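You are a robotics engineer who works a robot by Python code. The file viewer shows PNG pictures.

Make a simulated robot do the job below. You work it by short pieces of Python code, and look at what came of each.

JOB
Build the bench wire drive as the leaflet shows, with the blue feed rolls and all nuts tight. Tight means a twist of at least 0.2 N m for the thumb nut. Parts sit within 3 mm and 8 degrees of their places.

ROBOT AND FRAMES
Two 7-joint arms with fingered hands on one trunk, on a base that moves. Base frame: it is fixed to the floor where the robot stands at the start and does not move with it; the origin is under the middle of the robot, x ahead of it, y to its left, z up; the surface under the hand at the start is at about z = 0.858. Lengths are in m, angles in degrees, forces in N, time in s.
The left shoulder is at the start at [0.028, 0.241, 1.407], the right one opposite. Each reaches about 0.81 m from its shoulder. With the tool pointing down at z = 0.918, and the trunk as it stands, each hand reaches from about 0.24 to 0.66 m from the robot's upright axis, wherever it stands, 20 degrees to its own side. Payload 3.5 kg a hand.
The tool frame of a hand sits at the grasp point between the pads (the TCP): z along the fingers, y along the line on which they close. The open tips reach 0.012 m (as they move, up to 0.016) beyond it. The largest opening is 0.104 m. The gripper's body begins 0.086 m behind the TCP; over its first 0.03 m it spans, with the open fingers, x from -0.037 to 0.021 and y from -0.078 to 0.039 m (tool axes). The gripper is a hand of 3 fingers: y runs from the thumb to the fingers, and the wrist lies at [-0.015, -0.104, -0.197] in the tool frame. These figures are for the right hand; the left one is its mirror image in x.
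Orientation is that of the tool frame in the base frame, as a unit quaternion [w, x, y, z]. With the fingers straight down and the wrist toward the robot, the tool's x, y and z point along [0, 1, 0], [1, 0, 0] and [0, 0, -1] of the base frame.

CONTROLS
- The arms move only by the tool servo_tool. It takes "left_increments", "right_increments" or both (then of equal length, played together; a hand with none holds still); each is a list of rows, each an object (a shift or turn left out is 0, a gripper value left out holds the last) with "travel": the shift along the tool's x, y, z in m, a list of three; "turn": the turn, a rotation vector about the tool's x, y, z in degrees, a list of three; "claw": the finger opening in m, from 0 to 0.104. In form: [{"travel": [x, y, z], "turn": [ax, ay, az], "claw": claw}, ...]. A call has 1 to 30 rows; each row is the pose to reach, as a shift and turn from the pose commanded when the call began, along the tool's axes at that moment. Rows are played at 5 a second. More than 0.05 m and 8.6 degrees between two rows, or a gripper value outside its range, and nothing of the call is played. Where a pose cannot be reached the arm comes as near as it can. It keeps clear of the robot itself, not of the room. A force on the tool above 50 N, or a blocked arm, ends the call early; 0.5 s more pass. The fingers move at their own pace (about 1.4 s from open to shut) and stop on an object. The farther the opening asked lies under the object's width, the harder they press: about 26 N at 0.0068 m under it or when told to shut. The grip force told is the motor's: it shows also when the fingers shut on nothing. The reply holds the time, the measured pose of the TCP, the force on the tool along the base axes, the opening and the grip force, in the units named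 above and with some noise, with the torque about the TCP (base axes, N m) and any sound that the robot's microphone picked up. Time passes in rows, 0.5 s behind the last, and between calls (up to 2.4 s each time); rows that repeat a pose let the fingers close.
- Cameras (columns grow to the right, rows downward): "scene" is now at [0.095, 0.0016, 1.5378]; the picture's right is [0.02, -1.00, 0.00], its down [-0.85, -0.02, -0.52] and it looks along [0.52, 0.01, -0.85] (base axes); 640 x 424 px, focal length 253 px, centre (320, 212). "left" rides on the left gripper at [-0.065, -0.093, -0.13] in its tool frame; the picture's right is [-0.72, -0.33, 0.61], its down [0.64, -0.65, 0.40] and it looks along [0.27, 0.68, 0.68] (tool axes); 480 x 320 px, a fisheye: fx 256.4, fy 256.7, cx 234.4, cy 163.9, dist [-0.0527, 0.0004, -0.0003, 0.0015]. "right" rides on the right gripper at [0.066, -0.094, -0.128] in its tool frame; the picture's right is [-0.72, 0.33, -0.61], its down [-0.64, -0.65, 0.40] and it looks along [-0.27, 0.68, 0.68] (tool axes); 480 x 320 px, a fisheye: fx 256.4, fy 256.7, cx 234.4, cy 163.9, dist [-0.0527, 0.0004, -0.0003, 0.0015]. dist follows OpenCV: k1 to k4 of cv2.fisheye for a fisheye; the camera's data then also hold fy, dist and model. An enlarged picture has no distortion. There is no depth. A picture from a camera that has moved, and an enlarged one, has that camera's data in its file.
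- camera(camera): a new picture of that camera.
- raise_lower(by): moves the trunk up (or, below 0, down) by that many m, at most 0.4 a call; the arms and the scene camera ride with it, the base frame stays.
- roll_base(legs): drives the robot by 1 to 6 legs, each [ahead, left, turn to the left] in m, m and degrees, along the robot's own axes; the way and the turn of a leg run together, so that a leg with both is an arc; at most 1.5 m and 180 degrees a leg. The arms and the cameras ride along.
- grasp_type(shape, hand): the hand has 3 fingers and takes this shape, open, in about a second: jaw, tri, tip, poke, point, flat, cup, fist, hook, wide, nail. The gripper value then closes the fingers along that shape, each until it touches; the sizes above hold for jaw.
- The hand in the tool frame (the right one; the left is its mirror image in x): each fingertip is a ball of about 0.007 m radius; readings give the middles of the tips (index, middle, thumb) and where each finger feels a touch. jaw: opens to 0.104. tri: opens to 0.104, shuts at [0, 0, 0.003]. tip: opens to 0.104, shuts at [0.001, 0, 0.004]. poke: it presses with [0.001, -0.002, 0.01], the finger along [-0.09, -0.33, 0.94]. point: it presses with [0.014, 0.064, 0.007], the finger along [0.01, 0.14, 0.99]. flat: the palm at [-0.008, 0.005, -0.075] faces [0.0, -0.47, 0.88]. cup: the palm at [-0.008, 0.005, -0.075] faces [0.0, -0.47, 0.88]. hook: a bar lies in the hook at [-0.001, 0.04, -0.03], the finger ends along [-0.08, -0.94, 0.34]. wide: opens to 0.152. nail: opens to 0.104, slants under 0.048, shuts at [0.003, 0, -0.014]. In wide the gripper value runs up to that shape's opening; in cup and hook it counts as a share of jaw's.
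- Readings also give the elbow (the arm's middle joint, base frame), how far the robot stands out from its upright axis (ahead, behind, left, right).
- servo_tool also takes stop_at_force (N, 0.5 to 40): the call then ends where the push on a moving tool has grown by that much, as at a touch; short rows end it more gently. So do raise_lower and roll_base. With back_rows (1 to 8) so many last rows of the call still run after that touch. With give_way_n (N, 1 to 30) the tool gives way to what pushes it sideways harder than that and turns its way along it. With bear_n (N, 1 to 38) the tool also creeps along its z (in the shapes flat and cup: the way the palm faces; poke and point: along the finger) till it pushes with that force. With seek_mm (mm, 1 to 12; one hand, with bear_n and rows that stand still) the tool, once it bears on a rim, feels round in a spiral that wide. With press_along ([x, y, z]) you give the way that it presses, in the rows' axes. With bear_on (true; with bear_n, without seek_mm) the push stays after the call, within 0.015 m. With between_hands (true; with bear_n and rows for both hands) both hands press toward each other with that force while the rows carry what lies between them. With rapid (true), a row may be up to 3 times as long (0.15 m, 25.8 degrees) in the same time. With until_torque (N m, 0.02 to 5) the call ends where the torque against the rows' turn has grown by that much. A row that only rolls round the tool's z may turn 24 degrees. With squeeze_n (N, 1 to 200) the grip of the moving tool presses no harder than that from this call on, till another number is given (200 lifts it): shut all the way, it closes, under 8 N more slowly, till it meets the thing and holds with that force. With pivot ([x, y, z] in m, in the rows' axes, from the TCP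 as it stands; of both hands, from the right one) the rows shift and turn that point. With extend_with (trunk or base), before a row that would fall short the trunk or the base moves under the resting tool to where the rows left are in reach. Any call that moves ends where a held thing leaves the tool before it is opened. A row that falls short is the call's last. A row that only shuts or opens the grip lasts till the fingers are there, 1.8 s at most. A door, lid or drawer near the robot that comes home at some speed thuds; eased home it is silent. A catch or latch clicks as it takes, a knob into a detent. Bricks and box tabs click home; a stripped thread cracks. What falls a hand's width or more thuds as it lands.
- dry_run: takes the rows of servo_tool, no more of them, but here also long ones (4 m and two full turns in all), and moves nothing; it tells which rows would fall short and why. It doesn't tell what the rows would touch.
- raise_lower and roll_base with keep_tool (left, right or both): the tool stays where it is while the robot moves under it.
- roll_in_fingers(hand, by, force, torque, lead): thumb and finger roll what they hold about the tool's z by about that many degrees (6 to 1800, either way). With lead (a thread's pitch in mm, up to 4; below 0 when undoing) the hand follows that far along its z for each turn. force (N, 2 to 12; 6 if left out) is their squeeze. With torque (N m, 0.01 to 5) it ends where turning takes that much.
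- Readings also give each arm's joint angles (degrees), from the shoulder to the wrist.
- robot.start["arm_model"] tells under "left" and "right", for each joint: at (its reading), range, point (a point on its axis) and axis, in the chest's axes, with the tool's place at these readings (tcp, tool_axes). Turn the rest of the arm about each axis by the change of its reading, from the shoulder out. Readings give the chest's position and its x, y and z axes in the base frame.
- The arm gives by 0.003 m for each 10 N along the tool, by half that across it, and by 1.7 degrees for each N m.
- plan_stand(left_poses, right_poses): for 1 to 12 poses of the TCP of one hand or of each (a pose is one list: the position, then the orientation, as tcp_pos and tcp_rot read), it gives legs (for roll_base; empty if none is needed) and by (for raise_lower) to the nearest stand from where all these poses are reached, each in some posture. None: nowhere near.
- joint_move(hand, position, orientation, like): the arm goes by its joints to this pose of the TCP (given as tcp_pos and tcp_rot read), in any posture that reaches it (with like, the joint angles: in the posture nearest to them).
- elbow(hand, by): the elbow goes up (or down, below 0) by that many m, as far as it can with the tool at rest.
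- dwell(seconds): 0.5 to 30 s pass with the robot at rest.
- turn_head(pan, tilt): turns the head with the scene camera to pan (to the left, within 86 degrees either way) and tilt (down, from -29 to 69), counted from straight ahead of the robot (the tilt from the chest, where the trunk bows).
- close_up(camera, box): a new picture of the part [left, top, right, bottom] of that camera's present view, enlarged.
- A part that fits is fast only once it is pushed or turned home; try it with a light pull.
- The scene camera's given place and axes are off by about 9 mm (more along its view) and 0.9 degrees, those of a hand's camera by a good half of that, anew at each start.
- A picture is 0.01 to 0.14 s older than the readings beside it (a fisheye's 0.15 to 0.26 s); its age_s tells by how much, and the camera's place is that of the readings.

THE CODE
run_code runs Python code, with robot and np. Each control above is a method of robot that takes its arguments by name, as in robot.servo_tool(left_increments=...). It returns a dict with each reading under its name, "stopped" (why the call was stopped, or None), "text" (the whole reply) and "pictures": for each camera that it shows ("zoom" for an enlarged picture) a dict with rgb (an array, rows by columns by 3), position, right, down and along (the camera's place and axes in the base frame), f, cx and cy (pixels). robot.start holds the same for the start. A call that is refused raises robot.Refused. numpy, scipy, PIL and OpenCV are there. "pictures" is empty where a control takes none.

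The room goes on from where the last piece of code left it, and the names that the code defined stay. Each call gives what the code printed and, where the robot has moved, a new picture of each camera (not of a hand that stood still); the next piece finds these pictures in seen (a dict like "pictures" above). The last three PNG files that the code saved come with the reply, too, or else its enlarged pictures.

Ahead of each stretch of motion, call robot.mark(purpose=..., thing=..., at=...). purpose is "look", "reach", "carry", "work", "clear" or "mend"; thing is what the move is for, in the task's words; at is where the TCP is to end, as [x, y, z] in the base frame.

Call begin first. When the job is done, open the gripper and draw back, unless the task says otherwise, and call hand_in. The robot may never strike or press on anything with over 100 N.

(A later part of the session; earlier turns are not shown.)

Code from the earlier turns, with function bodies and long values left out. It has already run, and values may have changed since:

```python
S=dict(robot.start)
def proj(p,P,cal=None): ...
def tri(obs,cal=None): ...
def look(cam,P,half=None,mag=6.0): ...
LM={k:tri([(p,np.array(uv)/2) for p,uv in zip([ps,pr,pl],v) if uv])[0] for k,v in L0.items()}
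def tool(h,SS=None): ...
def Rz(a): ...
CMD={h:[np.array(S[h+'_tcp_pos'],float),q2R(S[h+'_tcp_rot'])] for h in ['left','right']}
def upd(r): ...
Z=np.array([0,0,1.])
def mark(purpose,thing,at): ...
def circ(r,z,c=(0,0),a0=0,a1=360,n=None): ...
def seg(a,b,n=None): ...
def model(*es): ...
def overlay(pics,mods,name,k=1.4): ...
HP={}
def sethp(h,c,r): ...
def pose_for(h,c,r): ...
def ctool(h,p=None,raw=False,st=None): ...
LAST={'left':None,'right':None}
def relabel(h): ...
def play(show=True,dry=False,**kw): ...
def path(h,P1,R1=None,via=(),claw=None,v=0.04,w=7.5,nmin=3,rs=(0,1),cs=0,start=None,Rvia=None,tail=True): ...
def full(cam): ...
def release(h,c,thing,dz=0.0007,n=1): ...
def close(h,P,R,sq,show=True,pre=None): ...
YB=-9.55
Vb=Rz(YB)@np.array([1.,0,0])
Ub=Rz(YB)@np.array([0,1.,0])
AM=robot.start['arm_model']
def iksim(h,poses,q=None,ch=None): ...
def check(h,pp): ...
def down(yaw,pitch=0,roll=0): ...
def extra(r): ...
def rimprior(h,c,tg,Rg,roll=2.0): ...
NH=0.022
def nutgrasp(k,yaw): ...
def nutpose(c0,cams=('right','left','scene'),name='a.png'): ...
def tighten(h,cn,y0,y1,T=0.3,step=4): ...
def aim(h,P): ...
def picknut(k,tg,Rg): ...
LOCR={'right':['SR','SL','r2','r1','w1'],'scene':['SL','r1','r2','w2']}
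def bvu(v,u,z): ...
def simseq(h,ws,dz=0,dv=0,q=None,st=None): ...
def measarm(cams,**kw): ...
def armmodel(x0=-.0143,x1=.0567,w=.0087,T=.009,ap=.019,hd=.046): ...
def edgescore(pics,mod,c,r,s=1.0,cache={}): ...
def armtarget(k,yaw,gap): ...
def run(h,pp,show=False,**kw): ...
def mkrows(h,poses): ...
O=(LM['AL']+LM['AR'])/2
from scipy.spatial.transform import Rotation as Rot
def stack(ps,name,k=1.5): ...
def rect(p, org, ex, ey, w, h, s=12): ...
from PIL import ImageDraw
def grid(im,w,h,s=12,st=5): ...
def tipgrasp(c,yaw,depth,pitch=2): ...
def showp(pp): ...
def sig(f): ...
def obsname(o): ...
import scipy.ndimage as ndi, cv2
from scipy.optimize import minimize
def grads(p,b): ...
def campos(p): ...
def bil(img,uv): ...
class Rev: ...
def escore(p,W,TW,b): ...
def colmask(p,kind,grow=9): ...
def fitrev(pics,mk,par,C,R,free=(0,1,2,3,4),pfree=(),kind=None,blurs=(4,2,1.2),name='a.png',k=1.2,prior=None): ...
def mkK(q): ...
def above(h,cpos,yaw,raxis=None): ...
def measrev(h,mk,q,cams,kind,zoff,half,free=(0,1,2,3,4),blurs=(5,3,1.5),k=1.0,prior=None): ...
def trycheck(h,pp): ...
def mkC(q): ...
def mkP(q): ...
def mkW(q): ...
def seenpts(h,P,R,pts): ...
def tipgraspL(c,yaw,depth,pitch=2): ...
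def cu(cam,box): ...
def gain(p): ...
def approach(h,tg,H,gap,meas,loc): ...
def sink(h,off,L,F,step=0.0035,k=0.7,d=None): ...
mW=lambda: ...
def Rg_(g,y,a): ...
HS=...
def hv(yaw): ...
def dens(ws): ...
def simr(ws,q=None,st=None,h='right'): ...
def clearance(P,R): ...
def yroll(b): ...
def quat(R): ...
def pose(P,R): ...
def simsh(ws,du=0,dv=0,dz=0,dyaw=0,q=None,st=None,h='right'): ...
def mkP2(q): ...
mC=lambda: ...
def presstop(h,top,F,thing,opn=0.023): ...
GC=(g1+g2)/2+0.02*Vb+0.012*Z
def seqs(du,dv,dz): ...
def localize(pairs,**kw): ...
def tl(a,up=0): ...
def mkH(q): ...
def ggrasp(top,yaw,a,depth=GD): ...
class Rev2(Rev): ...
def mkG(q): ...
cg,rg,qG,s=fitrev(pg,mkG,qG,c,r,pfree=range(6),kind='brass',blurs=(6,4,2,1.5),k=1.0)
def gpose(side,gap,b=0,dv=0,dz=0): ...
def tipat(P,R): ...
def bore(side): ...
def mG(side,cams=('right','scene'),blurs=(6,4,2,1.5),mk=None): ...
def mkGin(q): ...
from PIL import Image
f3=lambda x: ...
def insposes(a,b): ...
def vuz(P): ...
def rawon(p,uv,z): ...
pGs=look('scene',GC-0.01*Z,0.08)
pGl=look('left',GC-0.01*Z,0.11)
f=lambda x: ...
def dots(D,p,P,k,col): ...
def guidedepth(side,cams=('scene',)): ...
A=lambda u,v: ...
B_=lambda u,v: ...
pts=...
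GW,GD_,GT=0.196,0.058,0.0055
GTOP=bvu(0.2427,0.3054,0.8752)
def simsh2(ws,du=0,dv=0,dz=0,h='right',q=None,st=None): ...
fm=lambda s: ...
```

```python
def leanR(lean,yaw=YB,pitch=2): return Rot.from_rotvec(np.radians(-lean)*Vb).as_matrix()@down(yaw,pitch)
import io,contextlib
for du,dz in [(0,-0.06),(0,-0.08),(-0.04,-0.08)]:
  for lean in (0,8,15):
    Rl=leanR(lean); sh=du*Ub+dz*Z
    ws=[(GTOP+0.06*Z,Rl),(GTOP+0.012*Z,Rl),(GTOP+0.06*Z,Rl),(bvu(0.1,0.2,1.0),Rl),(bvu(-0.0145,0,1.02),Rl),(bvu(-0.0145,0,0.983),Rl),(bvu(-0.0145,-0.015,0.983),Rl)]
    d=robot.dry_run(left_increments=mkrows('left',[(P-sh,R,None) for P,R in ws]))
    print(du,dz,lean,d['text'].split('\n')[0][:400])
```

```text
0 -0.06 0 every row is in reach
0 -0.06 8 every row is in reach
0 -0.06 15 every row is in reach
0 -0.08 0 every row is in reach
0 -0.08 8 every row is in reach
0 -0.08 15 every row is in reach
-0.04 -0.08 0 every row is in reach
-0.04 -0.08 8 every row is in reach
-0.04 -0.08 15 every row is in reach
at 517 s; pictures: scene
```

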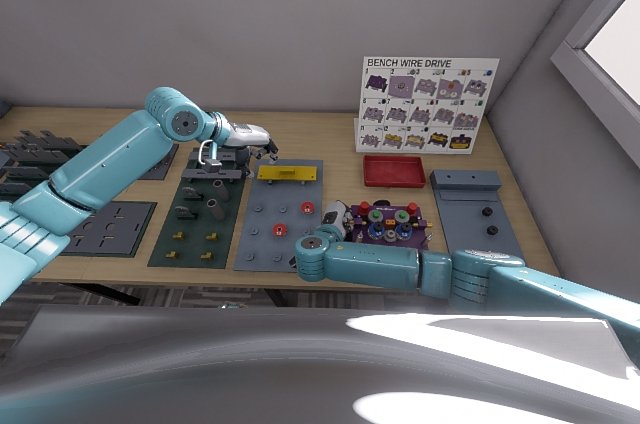

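```python
for du,dz in [(0,0),(0,-0.03),(0,-0.045)]:
  for lean in (0,8):
    Rl=leanR(lean); sh=du*Ub+dz*Z
    ws=[(GTOP+0.06*Z,Rl),(GTOP+0.009*Z,Rl),(GTOP+0.06*Z,Rl),(bvu(0.1,0.2,1.0),Rl),(bvu(-0.0145,0,1.02),Rl),(bvu(-0.0145,0,0.983),Rl),(bvu(-0.0145,-0.03,0.983),Rl)]
    d=robot.dry_run(left_increments=mkrows('left',[(P-sh,R,None) for P,R in ws]))
    print(du,dz,lean,d['text'].split('\n')[0][:400])
for dz in (0,-0.06):
    sh=dz*Z
    ws=[(CMD['right'][0]+0.03*Ub+0.06*Z+sh,CMD['right'][1]),(bvu(0.03,0.05,1.06),down(0,2)),(bvu(0.05,-0.2,1.02),down(-15,2)),(LM['n4']+0.03*Z,down(-15,2)),(LM['n4']-0.01*Z,down(-15,2)),(LM['n4']+0.12*Z,down(0,2)),(LM['SL']+0.04*Z,down(60,2)),(LM['SL']+0.005*Z,down(60,2)),(LM['SL']+0.0*Z,down(-10,2)),(LM['SR']+0.04*Z,down(60,2)),(LM['SR'],down(60,2)),(LM['SR'],down(-10,2))]
    d=robot.dry_run(right_increments=mkrows('right',[(P-sh,R,None) for P,R in ws])); print('right',dz,d['text'].split('\n')[0][:500])
```

```text
0 0 0 left hand would fall short: row 2, 3, 6, 7 (row 2: the arm is stretched; short by 0.05 m and 0.0 degrees; no clear posture reaches the last pose from here; it does with the base -0.071 m ahead and -0.071 to the left; it does with the tool turned by [-9.0, 12.0, 0.0] degrees about the base axes; with extend_with the robot looks for a place from which the rows are in reach)
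0 0 8 left hand would fall short: row 2, 3, 6, 7 (row 2: the arm is stretched; short by 0.047 m and 0.0 degrees; the last pose is in reach with the trunk moved by -0.05 m; with extend_with the robot looks for a place from which the rows are in reach)
0 -0.03 0 left hand would fall short: row 2, 7 (row 2: the arm is stretched; short by 0.018 m and 0.0 degrees; no clear posture reaches the last pose from here; it does with the base -0.071 m ahead and -0.071 to the left; it does with the tool turned by [-15.0, 3.0, -1.0] degrees about the base axes; with extend_with the robot looks for a place from which the rows are in reach)
0 -0.03 8 left hand would fall short: row 2 (row 2: the arm is stretched; short by 0.015 m and 0.0 degrees; another posture of the arm reaches the last pose; with extend_with the robot looks for a place from which the rows are in reach)
0 -0.045 0 left hand would fall short: row 2, 7 (row 2: the arm is stretched; short by 0.005 m and 0.0 degrees; no clear posture reaches the last pose from here; it does with the base -0.071 m ahead and -0.071 to the left; it does with the tool turned by [-15.0, 3.0, -1.0] degrees about the base axes; with extend_with the robot looks for a place from which the rows are in reach)
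0 -0.045 8 every row is in reach
right 0 every row is in reach
right -0.06 every row is in reach
at 517 s; pictures: scene
```

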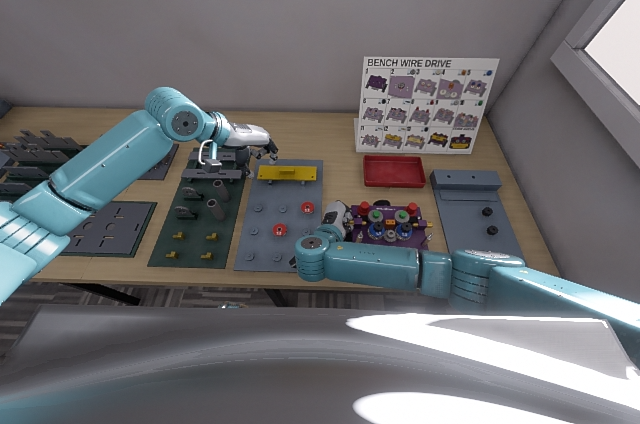

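```python
h='right'
P0,Rs=CMD[h][0].copy(),CMD[h][1].copy()
Pn,Rn=nutgrasp('n2',-15)
Pr=Pn+(0.028+0.08)*Z
via=[P0+0.02*Ub+0.03*Z,P0+0.03*Ub+0.12*Z,bvu(0.03,0.05,1.08),bvu(0.04,-0.2,1.06)]
ppr=path(h,Pr,Rn,via=via,claw=0.043,cs=0.3,rs=(0.15,0.8),v=0.045)
for P,R,c_ in ppr:
    print(vuz(P),np.round(clearance(P,R)[0][0],3),clearance(P,R)[0][1],round(clearance(P,R)[1],3))
check(h,ppr)
Rl=leanR(8)
print(S['left_fingertips'])
Pl=GTOP+(0.045+0.08)*Z
ppl=path('left',Pl,Rl,via=[(CMD['left'][0]+Pl)/2+0.02*Z],claw=0.038,cs=0.0,nmin=len(ppr),v=0.045)
print(len(ppr),len(ppl)); check('left',ppl)
d=robot.dry_run(right_increments=mkrows(h,ppr),left_increments=mkrows('left',ppl)); print(d['text'][:600])
```

```text
[0.017 0.11  0.95 ] 0.021 SL 0.934
[0.017 0.116 0.966] 0.026 SL 0.951
[0.018 0.115 0.995] 0.028 SL 0.979
[0.021 0.093 1.027] 0.037 SL 1.011
[0.024 0.054 1.045] 0.061 SL 1.03
[0.027 0.012 1.053] 0.076 n5 1.038
[ 0.03  -0.031  1.054] 0.077 n6 1.04
[ 0.033 -0.075  1.053] 0.066 SR 1.038
[ 0.035 -0.118  1.048] 0.069 SR 1.034
[ 0.037 -0.16   1.041] 0.089 SR 1.027
[ 0.039 -0.203  1.031] 0.116 SR 1.018
[ 0.041 -0.242  1.019] 0.133 SR 1.007
[ 0.042 -0.272  1.008] 0.123 n2 0.996
[ 0.042 -0.293  0.999] 0.109 n2 0.987
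[ 0.043 -0.306  0.992] 0.101 n2 0.98
[ 0.043 -0.314  0.988] 0.097 n2 0.976
[ 0.043 -0.318  0.985] 0.094 n2 0.973
[ 0.043 -0.32   0.985] 0.093 n2 0.972
[ 0.043 -0.32   0.984] 0.093 n2 0.972
  check right: elbow u -0.271 z 1.158 ik err 0.1 end q [ 36.  75. -67.  87.  51. -24.  39.] margin [ 99.  29.  59.  21. 113.   5. 102.]
[[0.0006, 0.0301, 0.0045], [0.0095, -0.0035, -0.0466], [0.0006, -0.0314, 0.0027]]
19 19
  check left: elbow u 0.524 z 1.217 ik err 0.1 end q [ 51.   9. -44.  49.  24. -49.  33.] margin [108.  32. 100.  45. 106.  52. 139.]
every row is in reach
left fingertips at the last pose, as now bent (base frame): [[0.755, 0.261, 0.997], [0.722, 0.282, 1.045], [0.695, 0.271, 0.996]]
right fingertips at the last pose, as now bent (base frame): [[0.436, -0.32, 0.982], [0.418, -0.325, 1.044], [0.411, -0.314, 0.981]]
at 517 s; pictures: scene
```

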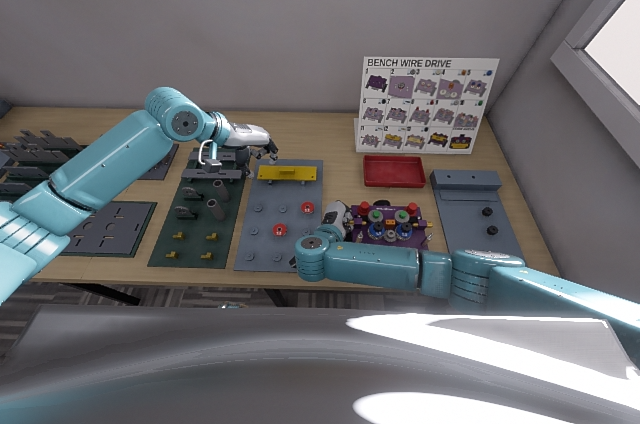

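```python
release('right',0.028,'left brass guide',dz=0.0)
mark('reach','yellow guard',GTOP+0.012*Z)
r=upd(robot.grasp_type(shape='jaw',hand='left')); print(r['stopped'],S['left_opening'])
P0,Rs=CMD['right'][0].copy(),CMD['right'][1].copy()
via=[P0+0.02*Ub+0.03*Z,P0+0.03*Ub+0.12*Z,bvu(0.03,0.05,1.08),bvu(0.04,-0.2,1.06)]
ppr=path('right',Pr,Rn,via=via,claw=0.043,cs=0.3,rs=(0.15,0.8),v=0.045)
ppl=path('left',Pl,Rl,via=[(CMD['left'][0]+Pl)/2+0.02*Z],claw=0.038,cs=0.0,nmin=len(ppr),v=0.045)
r=play(right=ppr,left=ppl,show=False); print(r['stopped'],extra(r),S['right_tcp_pos'],S['left_tcp_pos'],S['right_elbow'],S['right_joint angles'],S['left_joint angles'])
for cm in ('scene','left','right'): full(cm)
print(vuz(tool('right')[0]),vuz(tool('left')[0]))
stack([look('scene',bvu(0.02,0,0.94),0.08)],'c.png',2.2)
```

```text
released [0.469, 0.1055, 0.9456] [0.1, -0.4, -0.2] 0.0291 None
None 0.0943
None [] [0.423, -0.3173, 0.9855] [0.7244, 0.2664, 0.9995] [0.0793, -0.2867, 1.33] [33.1, 75.4, -63.9, 87.3, 49.9, -24.9, 39.2] [50.5, 8.5, -43.1, 49.2, 24.1, -48.9, 31.7]
[ 0.041 -0.319  0.986] [0.242 0.306 1.   ]
at 523 s; pictures: scene, right, left, c.png
```

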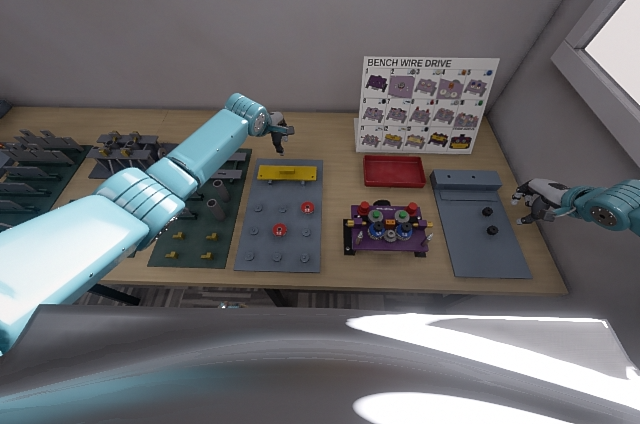

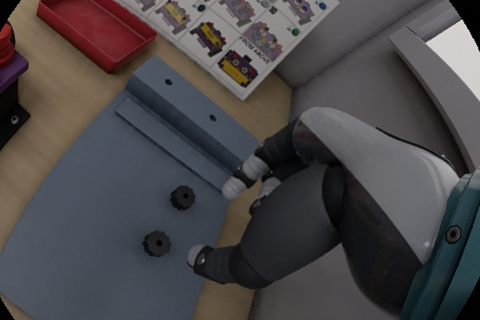

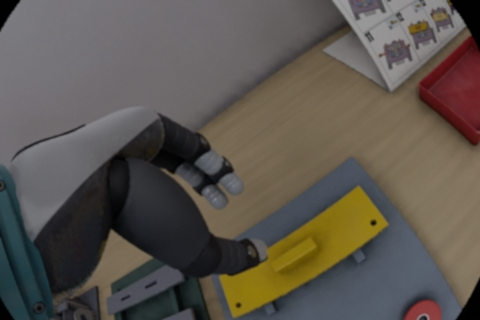

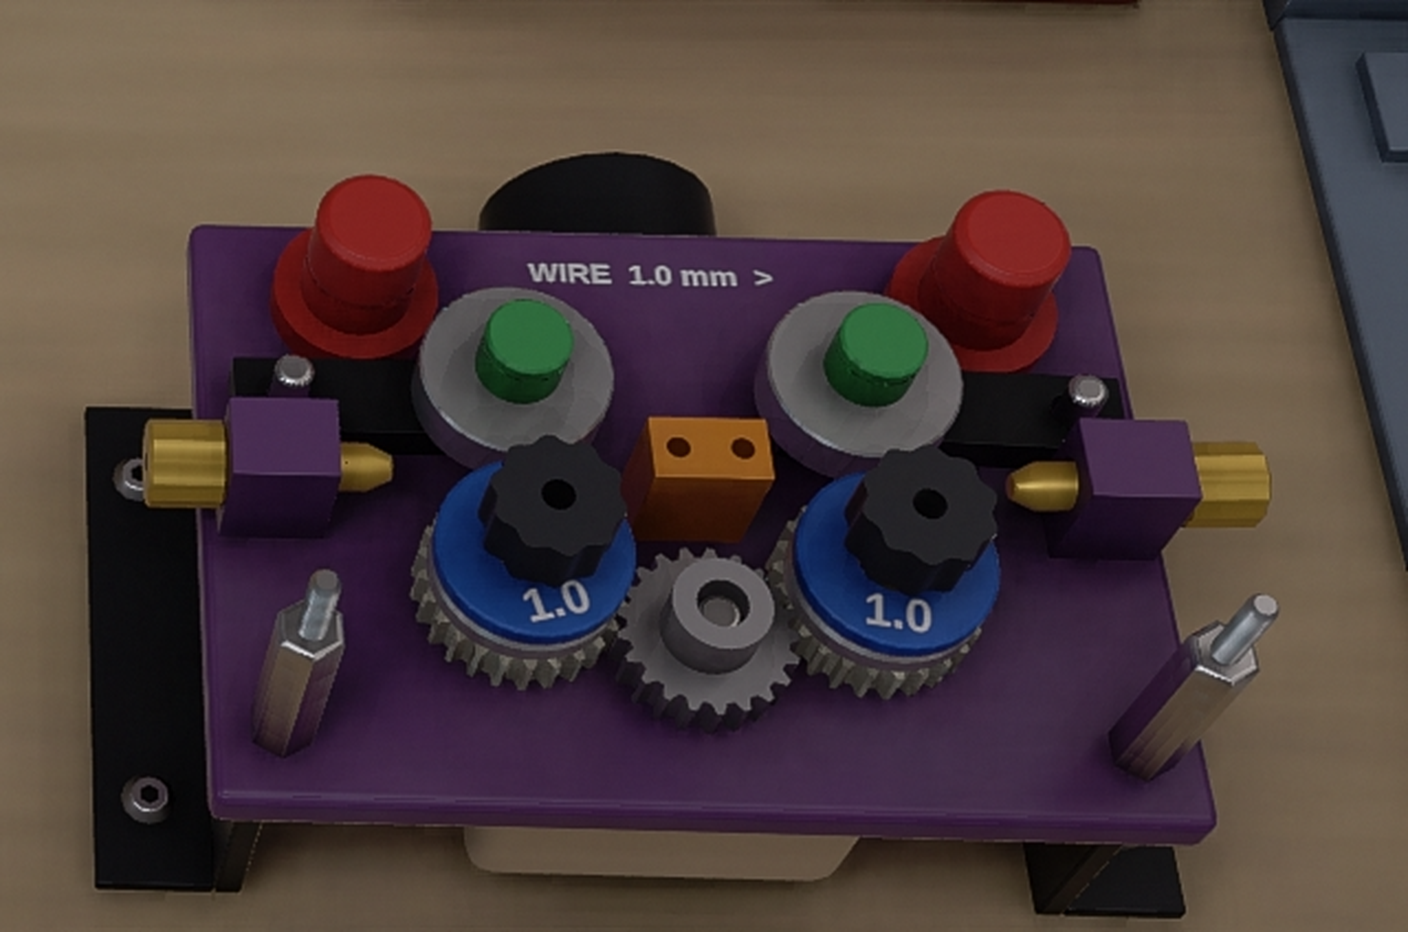

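```python
localize({'scene':['SL','SR','n5','n6','r1','r2','gh1','n2','n4'],'left':['gh1','r1'],'right':['n2','n4']})
RG0=np.c_[Vb,Ub,Z]   # guard frame: x ahead, y left
def mkGuard(W=GW,D=GD_,T=GT,hv_=-0.017,hu=0.086,hr=0.0036,front=True):
    es=[seg((-D/2,-W/2,0),(-D/2,W/2,0),60),seg((D/2,-W/2,0),(D/2,W/2,0),60),seg((-D/2,W/2,0),(D/2,W/2,0),30),seg((-D/2,-W/2,0),(D/2,-W/2,0),30),
        circ(hr,0,(hv_,hu),n=40),circ(hr,0,(hv_,-hu),n=40)]
    if front: es.append(seg((-D/2,-W/2,-T),(-D/2,W/2,-T),60))
    return model(*es)
pa_=look('left',GTOP+0.07*Ub,0.045); pb_=look('left',GTOP-0.07*Ub,0.045); pc_=look('scene',GTOP,0.075)
def gscore(pics,mod,c,r,b):
    P,T=mod; W_=c+P@r.T; T_=T@r.T; tot=0
    for p in pics:
        uv=proj(p,W_); H_,Wd=p['rgb'].shape[:2]; ok=(uv[:,0]>3)&(uv[:,0]<Wd-4)&(uv[:,1]>3)&(uv[:,1]<H_-4)
        if ok.sum()>3: tot+=escore(p,W_[ok],T_[ok],b).sum()/100
    return tot
y=np.zeros(10)
def unp(y): return GTOP+RG0@y[:3]*1e-3, Rz(y[3]*0.3)@RG0, dict(W=GW+y[4]*1e-3,D=GD_+y[5]*1e-3,T=GT+y[6]*1e-3,hv_=-0.017+y[7]*1e-3,hu=0.086+y[8]*1e-3,hr=0.0036+y[9]*1e-3)
for b in (4,2,1.2):
    def sc(y):
        c,r,k=unp(y); return -gscore([pa_,pb_,pc_],mkGuard(**k),c,r,b)
    o_=minimize(sc,y,method='Nelder-Mead',options=dict(initial_simplex=np.vstack([y,y+np.eye(10)*0.15*b]),xatol=0.01,fatol=1e-4,maxfev=3000)); y=o_.x
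cG,rG,kG=unp(y); print(vuz(cG)*1000,((cG-O)@Vb,(cG-O)@Ub,cG[2]),y[3]*0.3,{k:round(v*1e3,2) for k,v in kG.items()},o_.fun)
overlay([pa_,pb_,pc_],[(mkGuard(**kG),cG,rG)],'a.png',1.15)
print('studs',vuz(LM['SL']),np.linalg.norm(LM['SL']-LM['SR']),(LM['SL']-LM['SR'])@Vb)
```

```text
rms mm 0.093 n 1231 cost 1697 dof 2811 bad: [('left', 143, 'SL', np.float64(0.52)), ('right', 686, 'r2', np.float64(0.47)), ('right', 1806, 'n5', np.float64(0.55)), ('right', 1839, 'n6', np.float64(0.58))]
left est-cmd [-0.26  0.74 -0.96] [-0.07  0.01 -0.28] stn rot [ 0.03 -0.05 -0.02]
right est-cmd [-1.55  0.55 -1.22] [-0.29 -0.   -0.02] stn rot [0.07 0.03 0.03]
[242. 305. 874.] (np.float64(0.24243714418031315), np.float64(0.30546427867125403), np.float64(0.8738629052870976)) -0.01564193186936614 {'W': np.float64(196.62), 'D': np.float64(59.56), 'T': np.float64(1.98), 'hv_': np.float64(-16.36), 'hu': np.float64(86.28), 'hr': np.float64(3.58)} -28.122379554382803
studs [-0.032  0.086  0.986] 0.17191110868388423 -0.00023066015052120874
at 523 s; pictures: b.png, a.png
```

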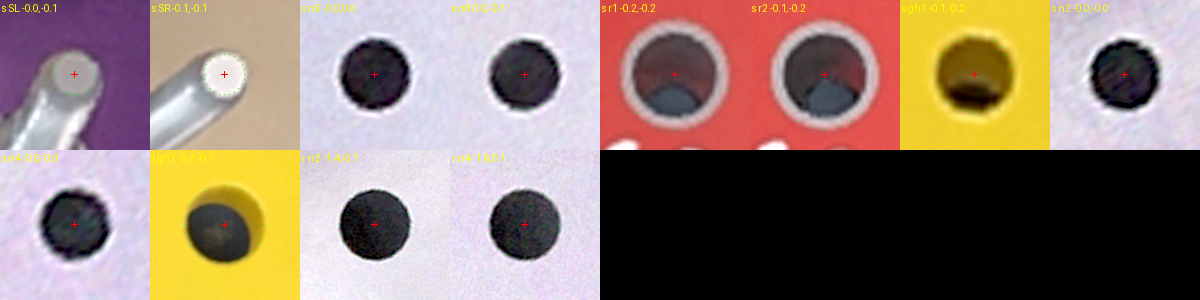

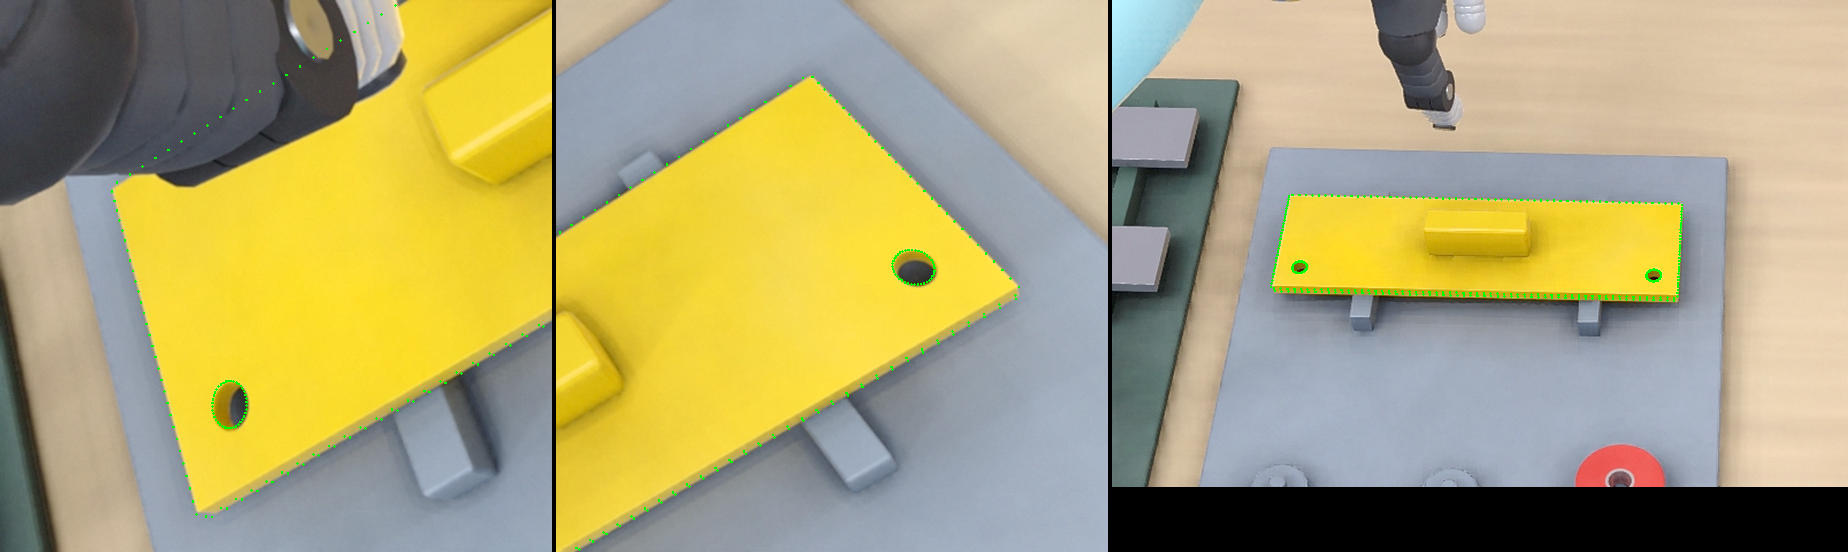

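```python
def mkGuard(W=GW,D=GD_,T=GT,hv_=-0.017,hu=0.086,hr=0.0036):
    es=[seg((D/2,-W/2,0),(D/2,W/2,0),60),seg((-D/2,W/2,0),(D/2,W/2,0),30),seg((-D/2,-W/2,0),(D/2,-W/2,0),30),
        circ(hr,0,(hv_,hu),n=40),circ(hr,0,(hv_,-hu),n=40),seg((-D/2,-W/2,-T),(-D/2,W/2,-T),60)]
    return model(*es)
y=np.zeros(8)
def unp(y): return GTOP+RG0@y[:3]*1e-3, Rz(y[3]*0.3)@RG0, dict(W=GW+y[4]*1e-3,T=GT+y[5]*1e-3,hv_=-0.017+y[6]*1e-3,hu=0.086+y[7]*1e-3)
for b in (3,2,1.2):
    def sc(y):
        c,r,k=unp(y); return -gscore([pa_,pb_,pc_],mkGuard(**k),c,r,b)
    o_=minimize(sc,y,method='Nelder-Mead',options=dict(initial_simplex=np.vstack([y,y+np.eye(8)*0.15*b]),xatol=0.01,fatol=1e-4,maxfev=3000)); y=o_.x
cG,rG,kG=unp(y); print(((cG-O)@Vb,(cG-O)@Ub,cG[2]),y[3]*0.3,{k:round(v*1e3,2) for k,v in kG.items()},o_.fun)
overlay([pa_,pb_,pc_],[(mkGuard(**kG),cG,rG)],'a.png',1.15)
relabel('left');relabel('right')
mark('reach','yellow guard',GTOP+0.012*Z)
r=upd(robot.raise_lower(by=-0.08)); print(r['stopped'],extra(r),S['right_tcp_pos'],S['left_tcp_pos'],S['right_elbow'],S['right_force'],S['left_force'])
for hh in ('left','right'):
    CMD[hh]=list(tool(hh)); LAST[hh]=None
localize({'scene':['SL','SR','n5','n6','r1','r2','gh1','n4'],'left':['gh1'],'right':['n2','n4']})
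relabel('left');relabel('right')
print(S['left_fingertips'],S['left_joint angles'])
```

```text
(np.float64(0.24251123708087294), np.float64(0.3052755213696438), np.float64(0.8749920653515278)) -0.007496494915613543 {'W': np.float64(195.9), 'T': np.float64(4.98), 'hv_': np.float64(-16.85), 'hu': np.float64(85.96)} -26.089741885722873
None [] [0.4213, -0.3164, 0.9057] [0.7244, 0.2663, 0.9197] [0.0722, -0.2846, 1.2385] [-0.3, 0.2, 0.3] [-0.2, -0.2, 0.7]
rms mm 0.093 n 1242 cost 1717 dof 2839 bad: [('left', 143, 'SL', np.float64(0.52)), ('right', 686, 'r2', np.float64(0.47)), ('right', 1806, 'n5', np.float64(0.55)), ('right', 1839, 'n6', np.float64(0.58))]
left est-cmd [0.35 0.39 0.36] [ 0.23 -0.06  0.04] stn rot [-0.05 -0.06  0.03]
right est-cmd [ 1.54  0.1  -1.48] [ 0.01 -0.1   0.05] stn rot [ 0.07 -0.01 -0.  ]
[[-0.0058, 0.0257, 0.0043], [0.0111, 0.0259, 0.0037], [-0.0002, -0.0272, 0.0036]] [45.2, 3.1, -24.9, 54.4, 12.6, -53.9, 22.4]
at 525 s; pictures: scene, right, left, a.png, b.png
```

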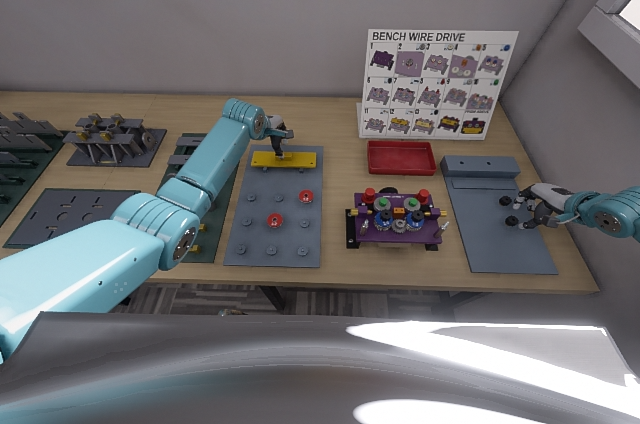

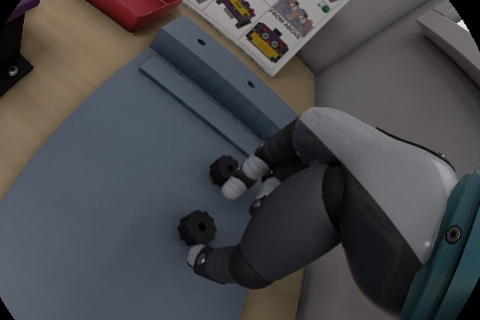

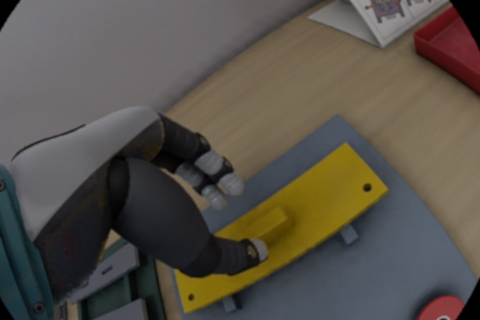

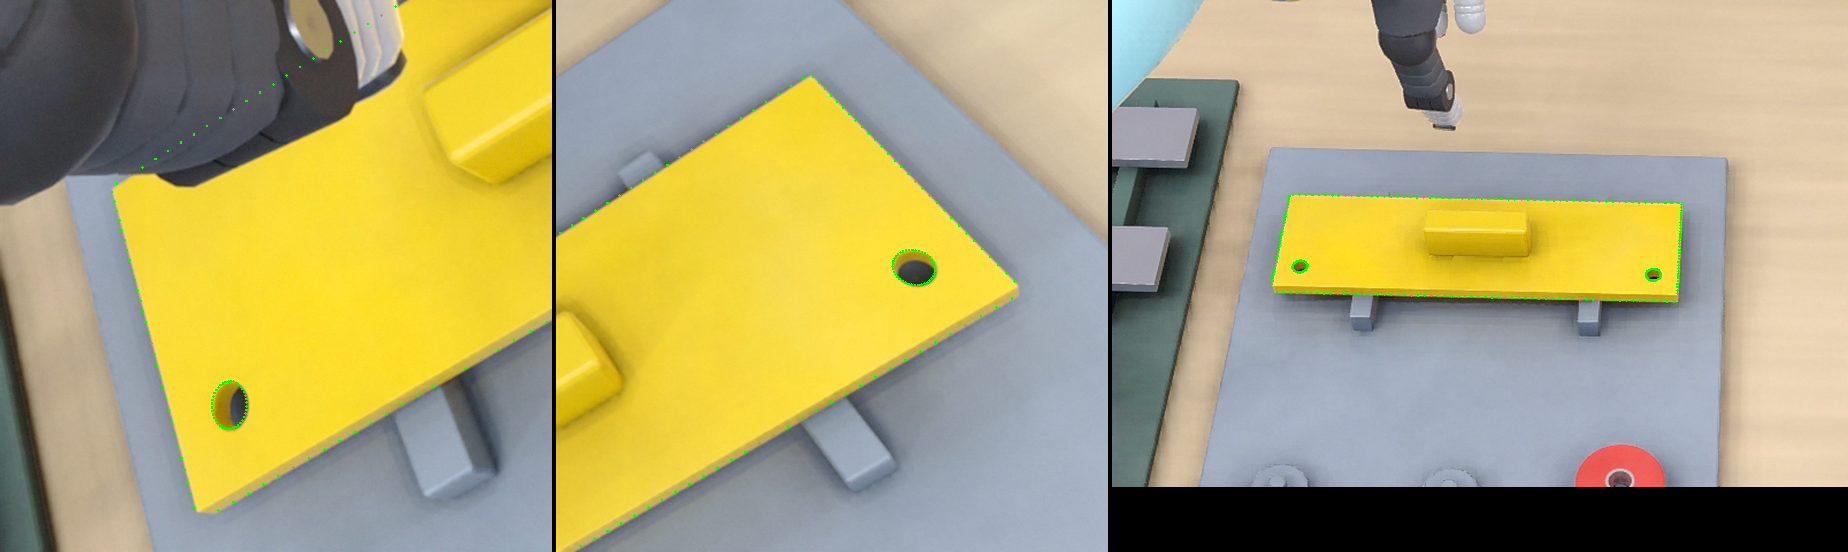

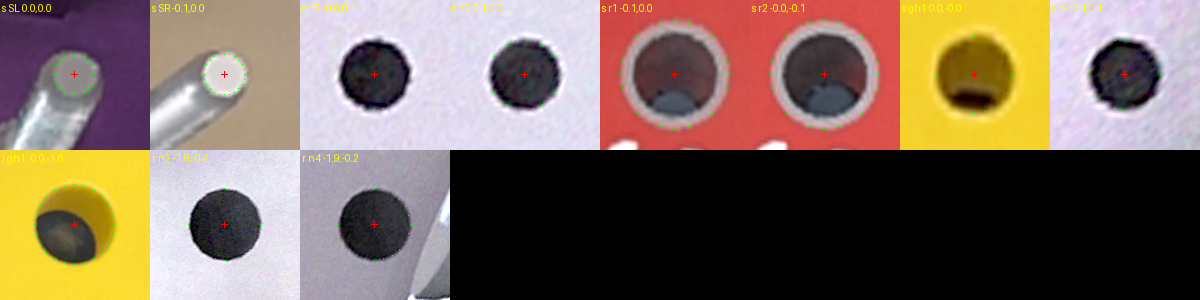

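```python
GT=0.005; MGD=mkGuard(T=GT)
Rl=leanR(8,pitch=1)
Pgl=cG+0.0112*Z-Rl@np.array([0.001,-0.0005,0.0037])
tgn,Rn=nutgrasp('n2',-15)
print(vuz(Pgl),vuz(CMD['left'][0]),(tgn-CMD['right'][0])*1000)
mark('reach','yellow guard and thumb nut',Pgl)
ppl=path('left',Pgl,Rl,via=[Pgl+0.02*Z],v=0.01,nmin=6); ppr=path('right',tgn,Rn,via=[tgn+0.018*Z],v=0.01,nmin=len(ppl))
r=play(left=ppl,right=ppr,show=False); print(r['stopped'],extra(r),S['left_force'],S['right_force'],S.get('left_touch'),S.get('right_touch'))
localize({'scene':['SL','SR','n5','n6','r1','r2','gh1','n4'],'left':['gh1'],'right':['n2']})
def guardpose(c0,r0,cams,free=(0,1,2,3,4,5),name='a.png',blurs=(3,2,1.2)):
    pics=[]
    for cm in cams:
        if cm=='scene': pics.append(look('scene',c0,0.075))
        else:
            for s_ in (1,-1): pics.append(look(cm,c0+s_*0.075*r0[:,1]-0.005*r0[:,0],0.04))
    free=list(free); y=np.zeros(len(free))
    def un(y):
        x=np.zeros(6); x[free]=y; return c0+x[:3]*1e-3, r0@Rot.from_rotvec(np.radians(x[3:]*np.array([.5,1.5,.5]))).as_matrix()
    P,T=MGD
    for b in blurs:
        c,r=un(y); sel=[]
        for p in pics:
            uv=proj(p,c+P@r.T); H_,Wd=p['rgb'].shape[:2]; ok=(uv[:,0]>8)&(uv[:,0]<Wd-9)&(uv[:,1]>8)&(uv[:,1]<H_-9)
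            im=p['rgb'].astype(float); m=((im[...,0]>1.9*im[...,2]+8)&(im[...,1]>1.6*im[...,2]+5)&(im[...,1]>0.6*im[...,0])).astype(np.uint8)
            m=cv2.dilate(cv2.morphologyEx(m,cv2.MORPH_OPEN,np.ones((3,3),np.uint8)),np.ones((int(7*b)|1,)*2,np.uint8))
            ok&=m[np.clip(uv[:,1],0,H_-1).astype(int),np.clip(uv[:,0],0,Wd-1).astype(int)]>0; sel.append(ok)
        def sc(y):
            c,r=un(y); return -sum(escore(p,c+P[ok]@r.T,T[ok]@r.T,b).sum()/100 for p,ok in zip(pics,sel) if ok.sum()>3)
        o_=minimize(sc,y,method='Nelder-Mead',options=dict(initial_simplex=np.vstack([y,y+np.eye(len(y))*0.15*b]),xatol=0.01,fatol=1e-4,maxfev=2500)); y=o_.x
    c,r=un(y); ims=[]
    for p,ok in zip(pics,sel):
        a_=p['rgb'].astype(float); I=Image.fromarray(np.clip(a_*230/max(60,np.percentile(a_,98)),0,255).astype(np.uint8)); D=ImageDraw.Draw(I)
        for u,v in proj(p,c+P[ok]@r.T)+0.5: D.ellipse([u-1,v-1,u+.6,v+.6],fill=(0,0,255))
        ims.append(np.array(I))
    wsum=sum(i.shape[1] for i in ims); stack(ims,name,min(1.3,1880/wsum))
    return c,r,-o_.fun
c,r,s=guardpose(cG,rG,['left'],free=(0,1,2,5))
t,R=ctool('left')
for tp in S['left_fingertips']: print((r.T@(t+R@np.array(tp)-c)*1000).round(1))
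t,R=ctool('right'); print('nut',(R.T@(LM['n2']-t)*1000).round(2),'want',(Rn.T@(LM['n2']-tgn)*1000).round(2))
```

```text
[0.243 0.305 0.89 ] [0.242 0.307 0.92 ] [  1.9173  -1.644  -27.779 ]
None [] [0.5, 0.6, -1.1] [-0.3, -0.2, -0.4] None None
rms mm 0.093 n 1252 cost 1728 dof 2865 bad: [('left', 143, 'SL', np.float64(0.52)), ('right', 686, 'r2', np.float64(0.47)), ('right', 1806, 'n5', np.float64(0.55)), ('right', 1839, 'n6', np.float64(0.58))]
left est-cmd [ 0.53 -0.15  0.23] [-0.14 -0.38  0.28] stn rot [ 0.04  0.02 -0.04]
right est-cmd [-0.36 -0.51 -0.32] [ 0.18  0.03 -0.15] stn rot [-0.04  0.03 -0.01]
[27.1 -6.8 11.7]
[27.2 10.   9.9]
[-25.8  -1.6  10.3]
nut [ 0.6  -0.08 -2.82] want [ 0.  -0.3 -2.5]
at 526 s; pictures: scene, right, left, b.png, a.png
```

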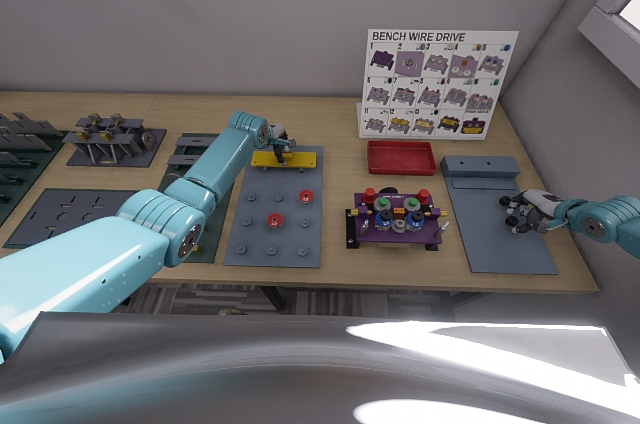

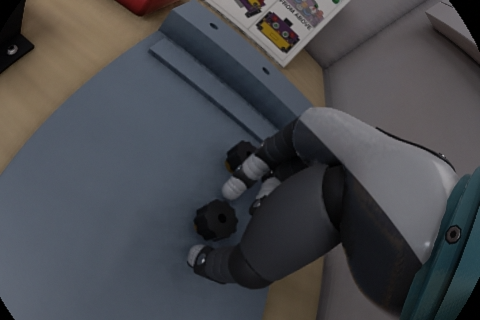

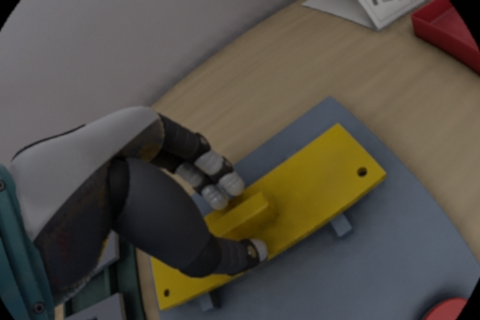

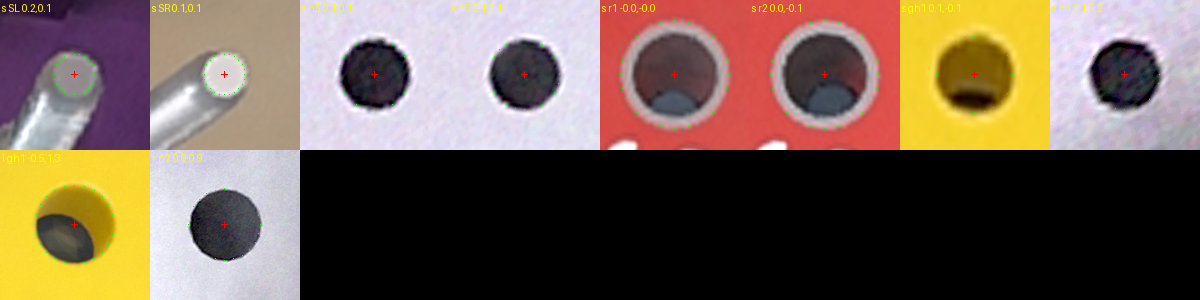

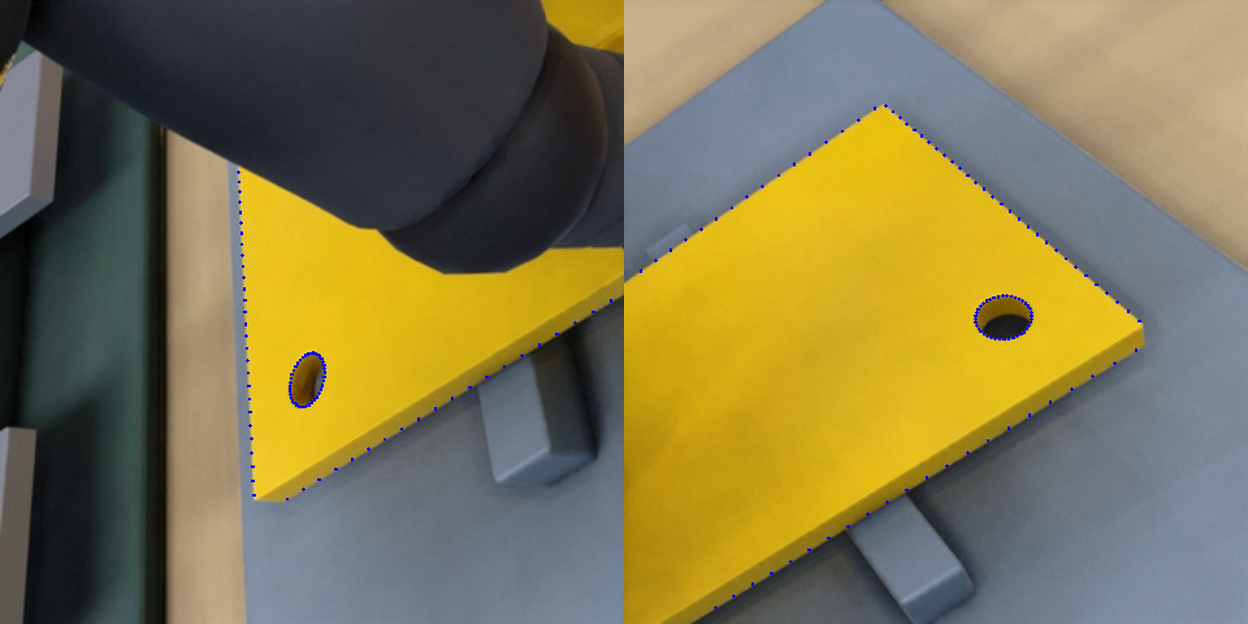

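```python
relabel('left');relabel('right')
Pc_,Rc_=CMD['left'][0].copy(),CMD['left'][1].copy()
close('left',Pc_,Rc_,14)
rn=picknut('n2',tgn,Rn)
full('left')
c,r,s=guardpose(cG,rG,['left']); sethp('left',c,r); print(vuz(c)*1000,np.degrees(Rot.from_matrix(RG0.T@r).as_rotvec()).round(2),s,S['left_opening'],S['left_finger_force'],S['left_force'])
```

```text
grip 0.0077 7.5 F [1.2, -0.3, 1.0] tips [[-0.0058, 0.0071, 0.0052], [0.0103, 0.0075, 0.0039], [0.0, -0.0205, 0.0038]] touch [[-0.0058, 0.0013, 0.0055], [0.0136, 0.0028, 0.0094], [0.0001, -0.014, 0.0033]] None
grip 0.0275 0.2 F [-0.5, 0.0, -0.7] tips [[0.0003, 0.02, 0.0035], [-0.0095, -0.0041, -0.0461], [-0.0002, -0.0213, 0.0032]] touch None None
in hand [-0.66  0.64 -2.48] tilt (np.float64(0.93), np.float64(0.05))
in hand [ 2.33 -3.4  13.57] tilt (np.float64(1.58), np.float64(-8.1))
[241. 305. 876.] [0.12 0.1  1.63] 9.839601678557685 0.007 13.7 [0.6, 0.2, 0.3]
at 529 s; pictures: scene, right, left, a.png
```

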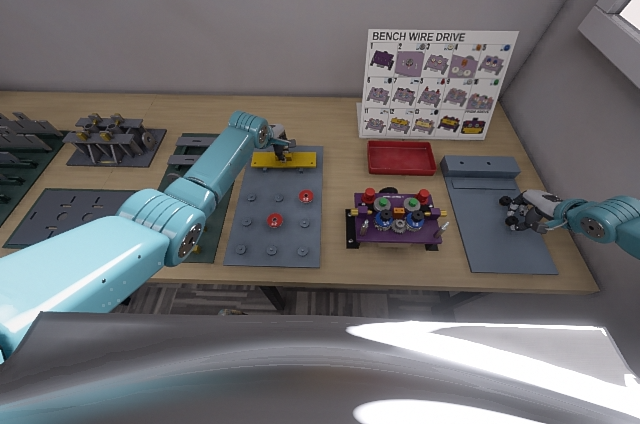

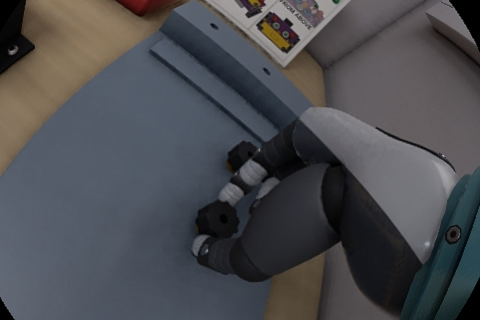

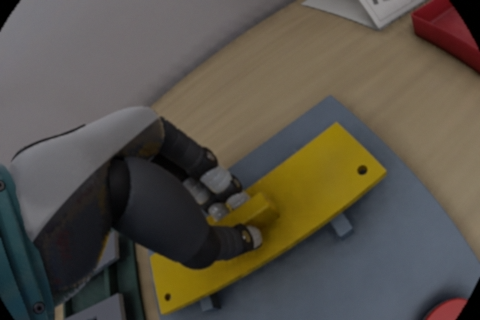

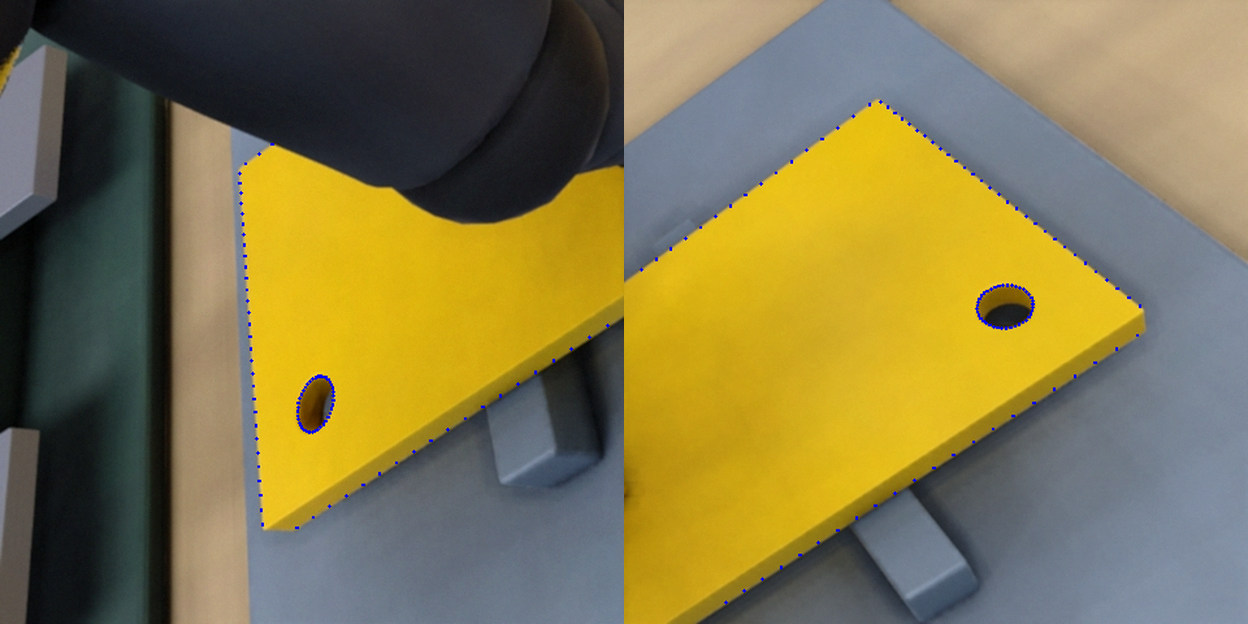

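```python
full('right'); print(S['right_opening'],S['right_finger_force'],S['right_fingertips'],S.get('right_touch'),S['left_opening'],S['left_finger_force'],S['left_fingertips'])
# targets
GMID=(LM['SL']+LM['SR'])/2; uy=LM['SL']-LM['SR']; uy[2]=0; uy/=np.linalg.norm(uy); RGT=np.c_[np.cross(uy,Z),uy,Z]
def guardtarget(gap):  # plate bottom `gap` over stud tops
    return GMID+0.017*RGT[:,0]+(GT+gap)*Z
Pl1,Rl1=pose_for('left',guardtarget(0.008),RGT)
P0=CMD['left'][0].copy()
ppl=path('left',Pl1,Rl1,via=[P0+0.06*Z,P0+0.13*Z,bvu(0.1,0.15,1.05),Pl1+0.05*Z,Pl1+0.025*Z],v=0.035)
def gcorn(P,R):
    c=P+R@HP['left'][0]; r=R@HP['left'][1]; return c,r
for P,R,c_ in ppl:
    c,r=gcorn(P,R); print(vuz(P),'plate bottom',round(c[2]-GT,3),'right end u',round((c-O)@Ub-0.098,3))
check('left',ppl)
# right waiting pose
(Pw_,Rw_),_=above('right',bvu(-0.03,-0.175,1.03),55)
P0=CMD['right'][0].copy()
ppr=path('right',Pw_,Rw_,via=[P0+0.06*Z,P0+0.14*Z],v=0.035,nmin=len(ppl),rs=(0.25,0.88))
check('right',ppr); print(len(ppl),len(ppr))
d=robot.dry_run(right_increments=mkrows('right',ppr),left_increments=mkrows('left',ppl)); print(d['text'][:700])
# hand-hand distance
HSL=HS*np.array([-1,1,1,1])
a_=Pl1+HSL[:,:3]@Rl1.T; b_=Pw_+HS[:,:3]@Rw_.T
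print('hands apart',(np.linalg.norm(a_[:,None]-b_[None],axis=2)-HS[:,3][:,None]-HS[:,3][None]).min())
```

```text
0.0275 0.2 [[0.0003, 0.02, 0.0035], [-0.0095, -0.0041, -0.0461], [-0.0002, -0.0213, 0.0032]] None 0.007 13.7 [[-0.0067, 0.0075, 0.0033], [0.01, 0.0069, 0.0038], [0.0009, -0.0171, 0.0027]]
[0.243 0.305 0.894] plate bottom 0.876 right end u 0.207
[0.243 0.304 0.906] plate bottom 0.888 right end u 0.207
[0.241 0.302 0.926] plate bottom 0.907 right end u 0.205
[0.233 0.294 0.951] plate bottom 0.932 right end u 0.196
[0.217 0.276 0.975] plate bottom 0.956 right end u 0.178
[0.198 0.253 0.993] plate bottom 0.974 right end u 0.156
[0.177 0.229 1.006] plate bottom 0.988 right end u 0.131
[0.155 0.204 1.017] plate bottom 0.998 right end u 0.106
[0.134 0.178 1.026] plate bottom 1.007 right end u 0.081
[0.112 0.152 1.032] plate bottom 1.013 right end u 0.055
[0.09  0.126 1.037] plate bottom 1.019 right end u 0.028
[0.068 0.099 1.041] plate bottom 1.022 right end u 0.001
[0.046 0.072 1.043] plate bottom 1.024 right end u -0.025
[0.026 0.047 1.043] plate bottom 1.024 right end u -0.05
[0.01  0.027 1.041] plate bottom 1.022 right end u -0.07
[-0.001  0.013  1.036] plate bottom 1.017 right end u -0.085
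[-0.008  0.004  1.03 ] plate bottom 1.011 right end u -0.094
[-0.011  0.     1.022] plate bottom 1.003 right end u -0.097
[-0.011 -0.001  1.017] plate bottom 0.998 right end u -0.098
[-0.011 -0.001  1.014] plate bottom 0.995 right end u -0.098
[-0.011 -0.001  1.013] plate bottom 0.994 right end u -0.098
[-0.011 -0.001  1.013] plate bottom 0.994 right end u -0.098
  check left: elbow u 0.358 z 1.090 ik err 0.1 end q [ 31. -23. -60.  86. -17. -94.  61.] margin [ 96.   0.  87.  46. 146.  18. 111.]
  check right: elbow u -0.285 z 1.219 ik err 0.1 end q [ 25.  86. -40. 110. 113. -49. -57.] margin [ 84.  54. 102.  31.  51.  66. 115.]
22 22
every row is in reach
left fingertips at the last pose, as now bent (base frame): [[0.43, -0.002, 1.011], [0.433, 0.013, 1.008], [0.408, 0.008, 1.01]]
right fingertips at the last pose, as now bent (base frame): [[0.387, -0.147, 1.025], [0.381, -0.172, 1.076], [0.365, -0.179, 1.026]]
hands apart 0.10433504064038342
at 529 s; pictures: scene
```

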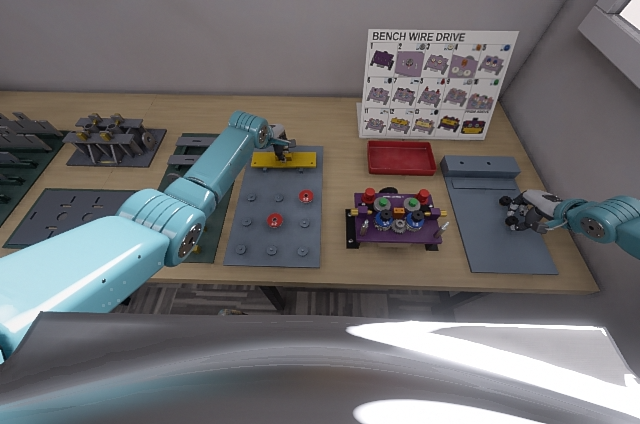

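```python
r=robot.camera(camera='right'); print({k:v for k,v in r.items() if k not in('pictures',)})
```

```text
{'stopped': None, 'text': 'taken', 'taken': ''}
at 529 s; pictures: none, as the robot has not moved
```

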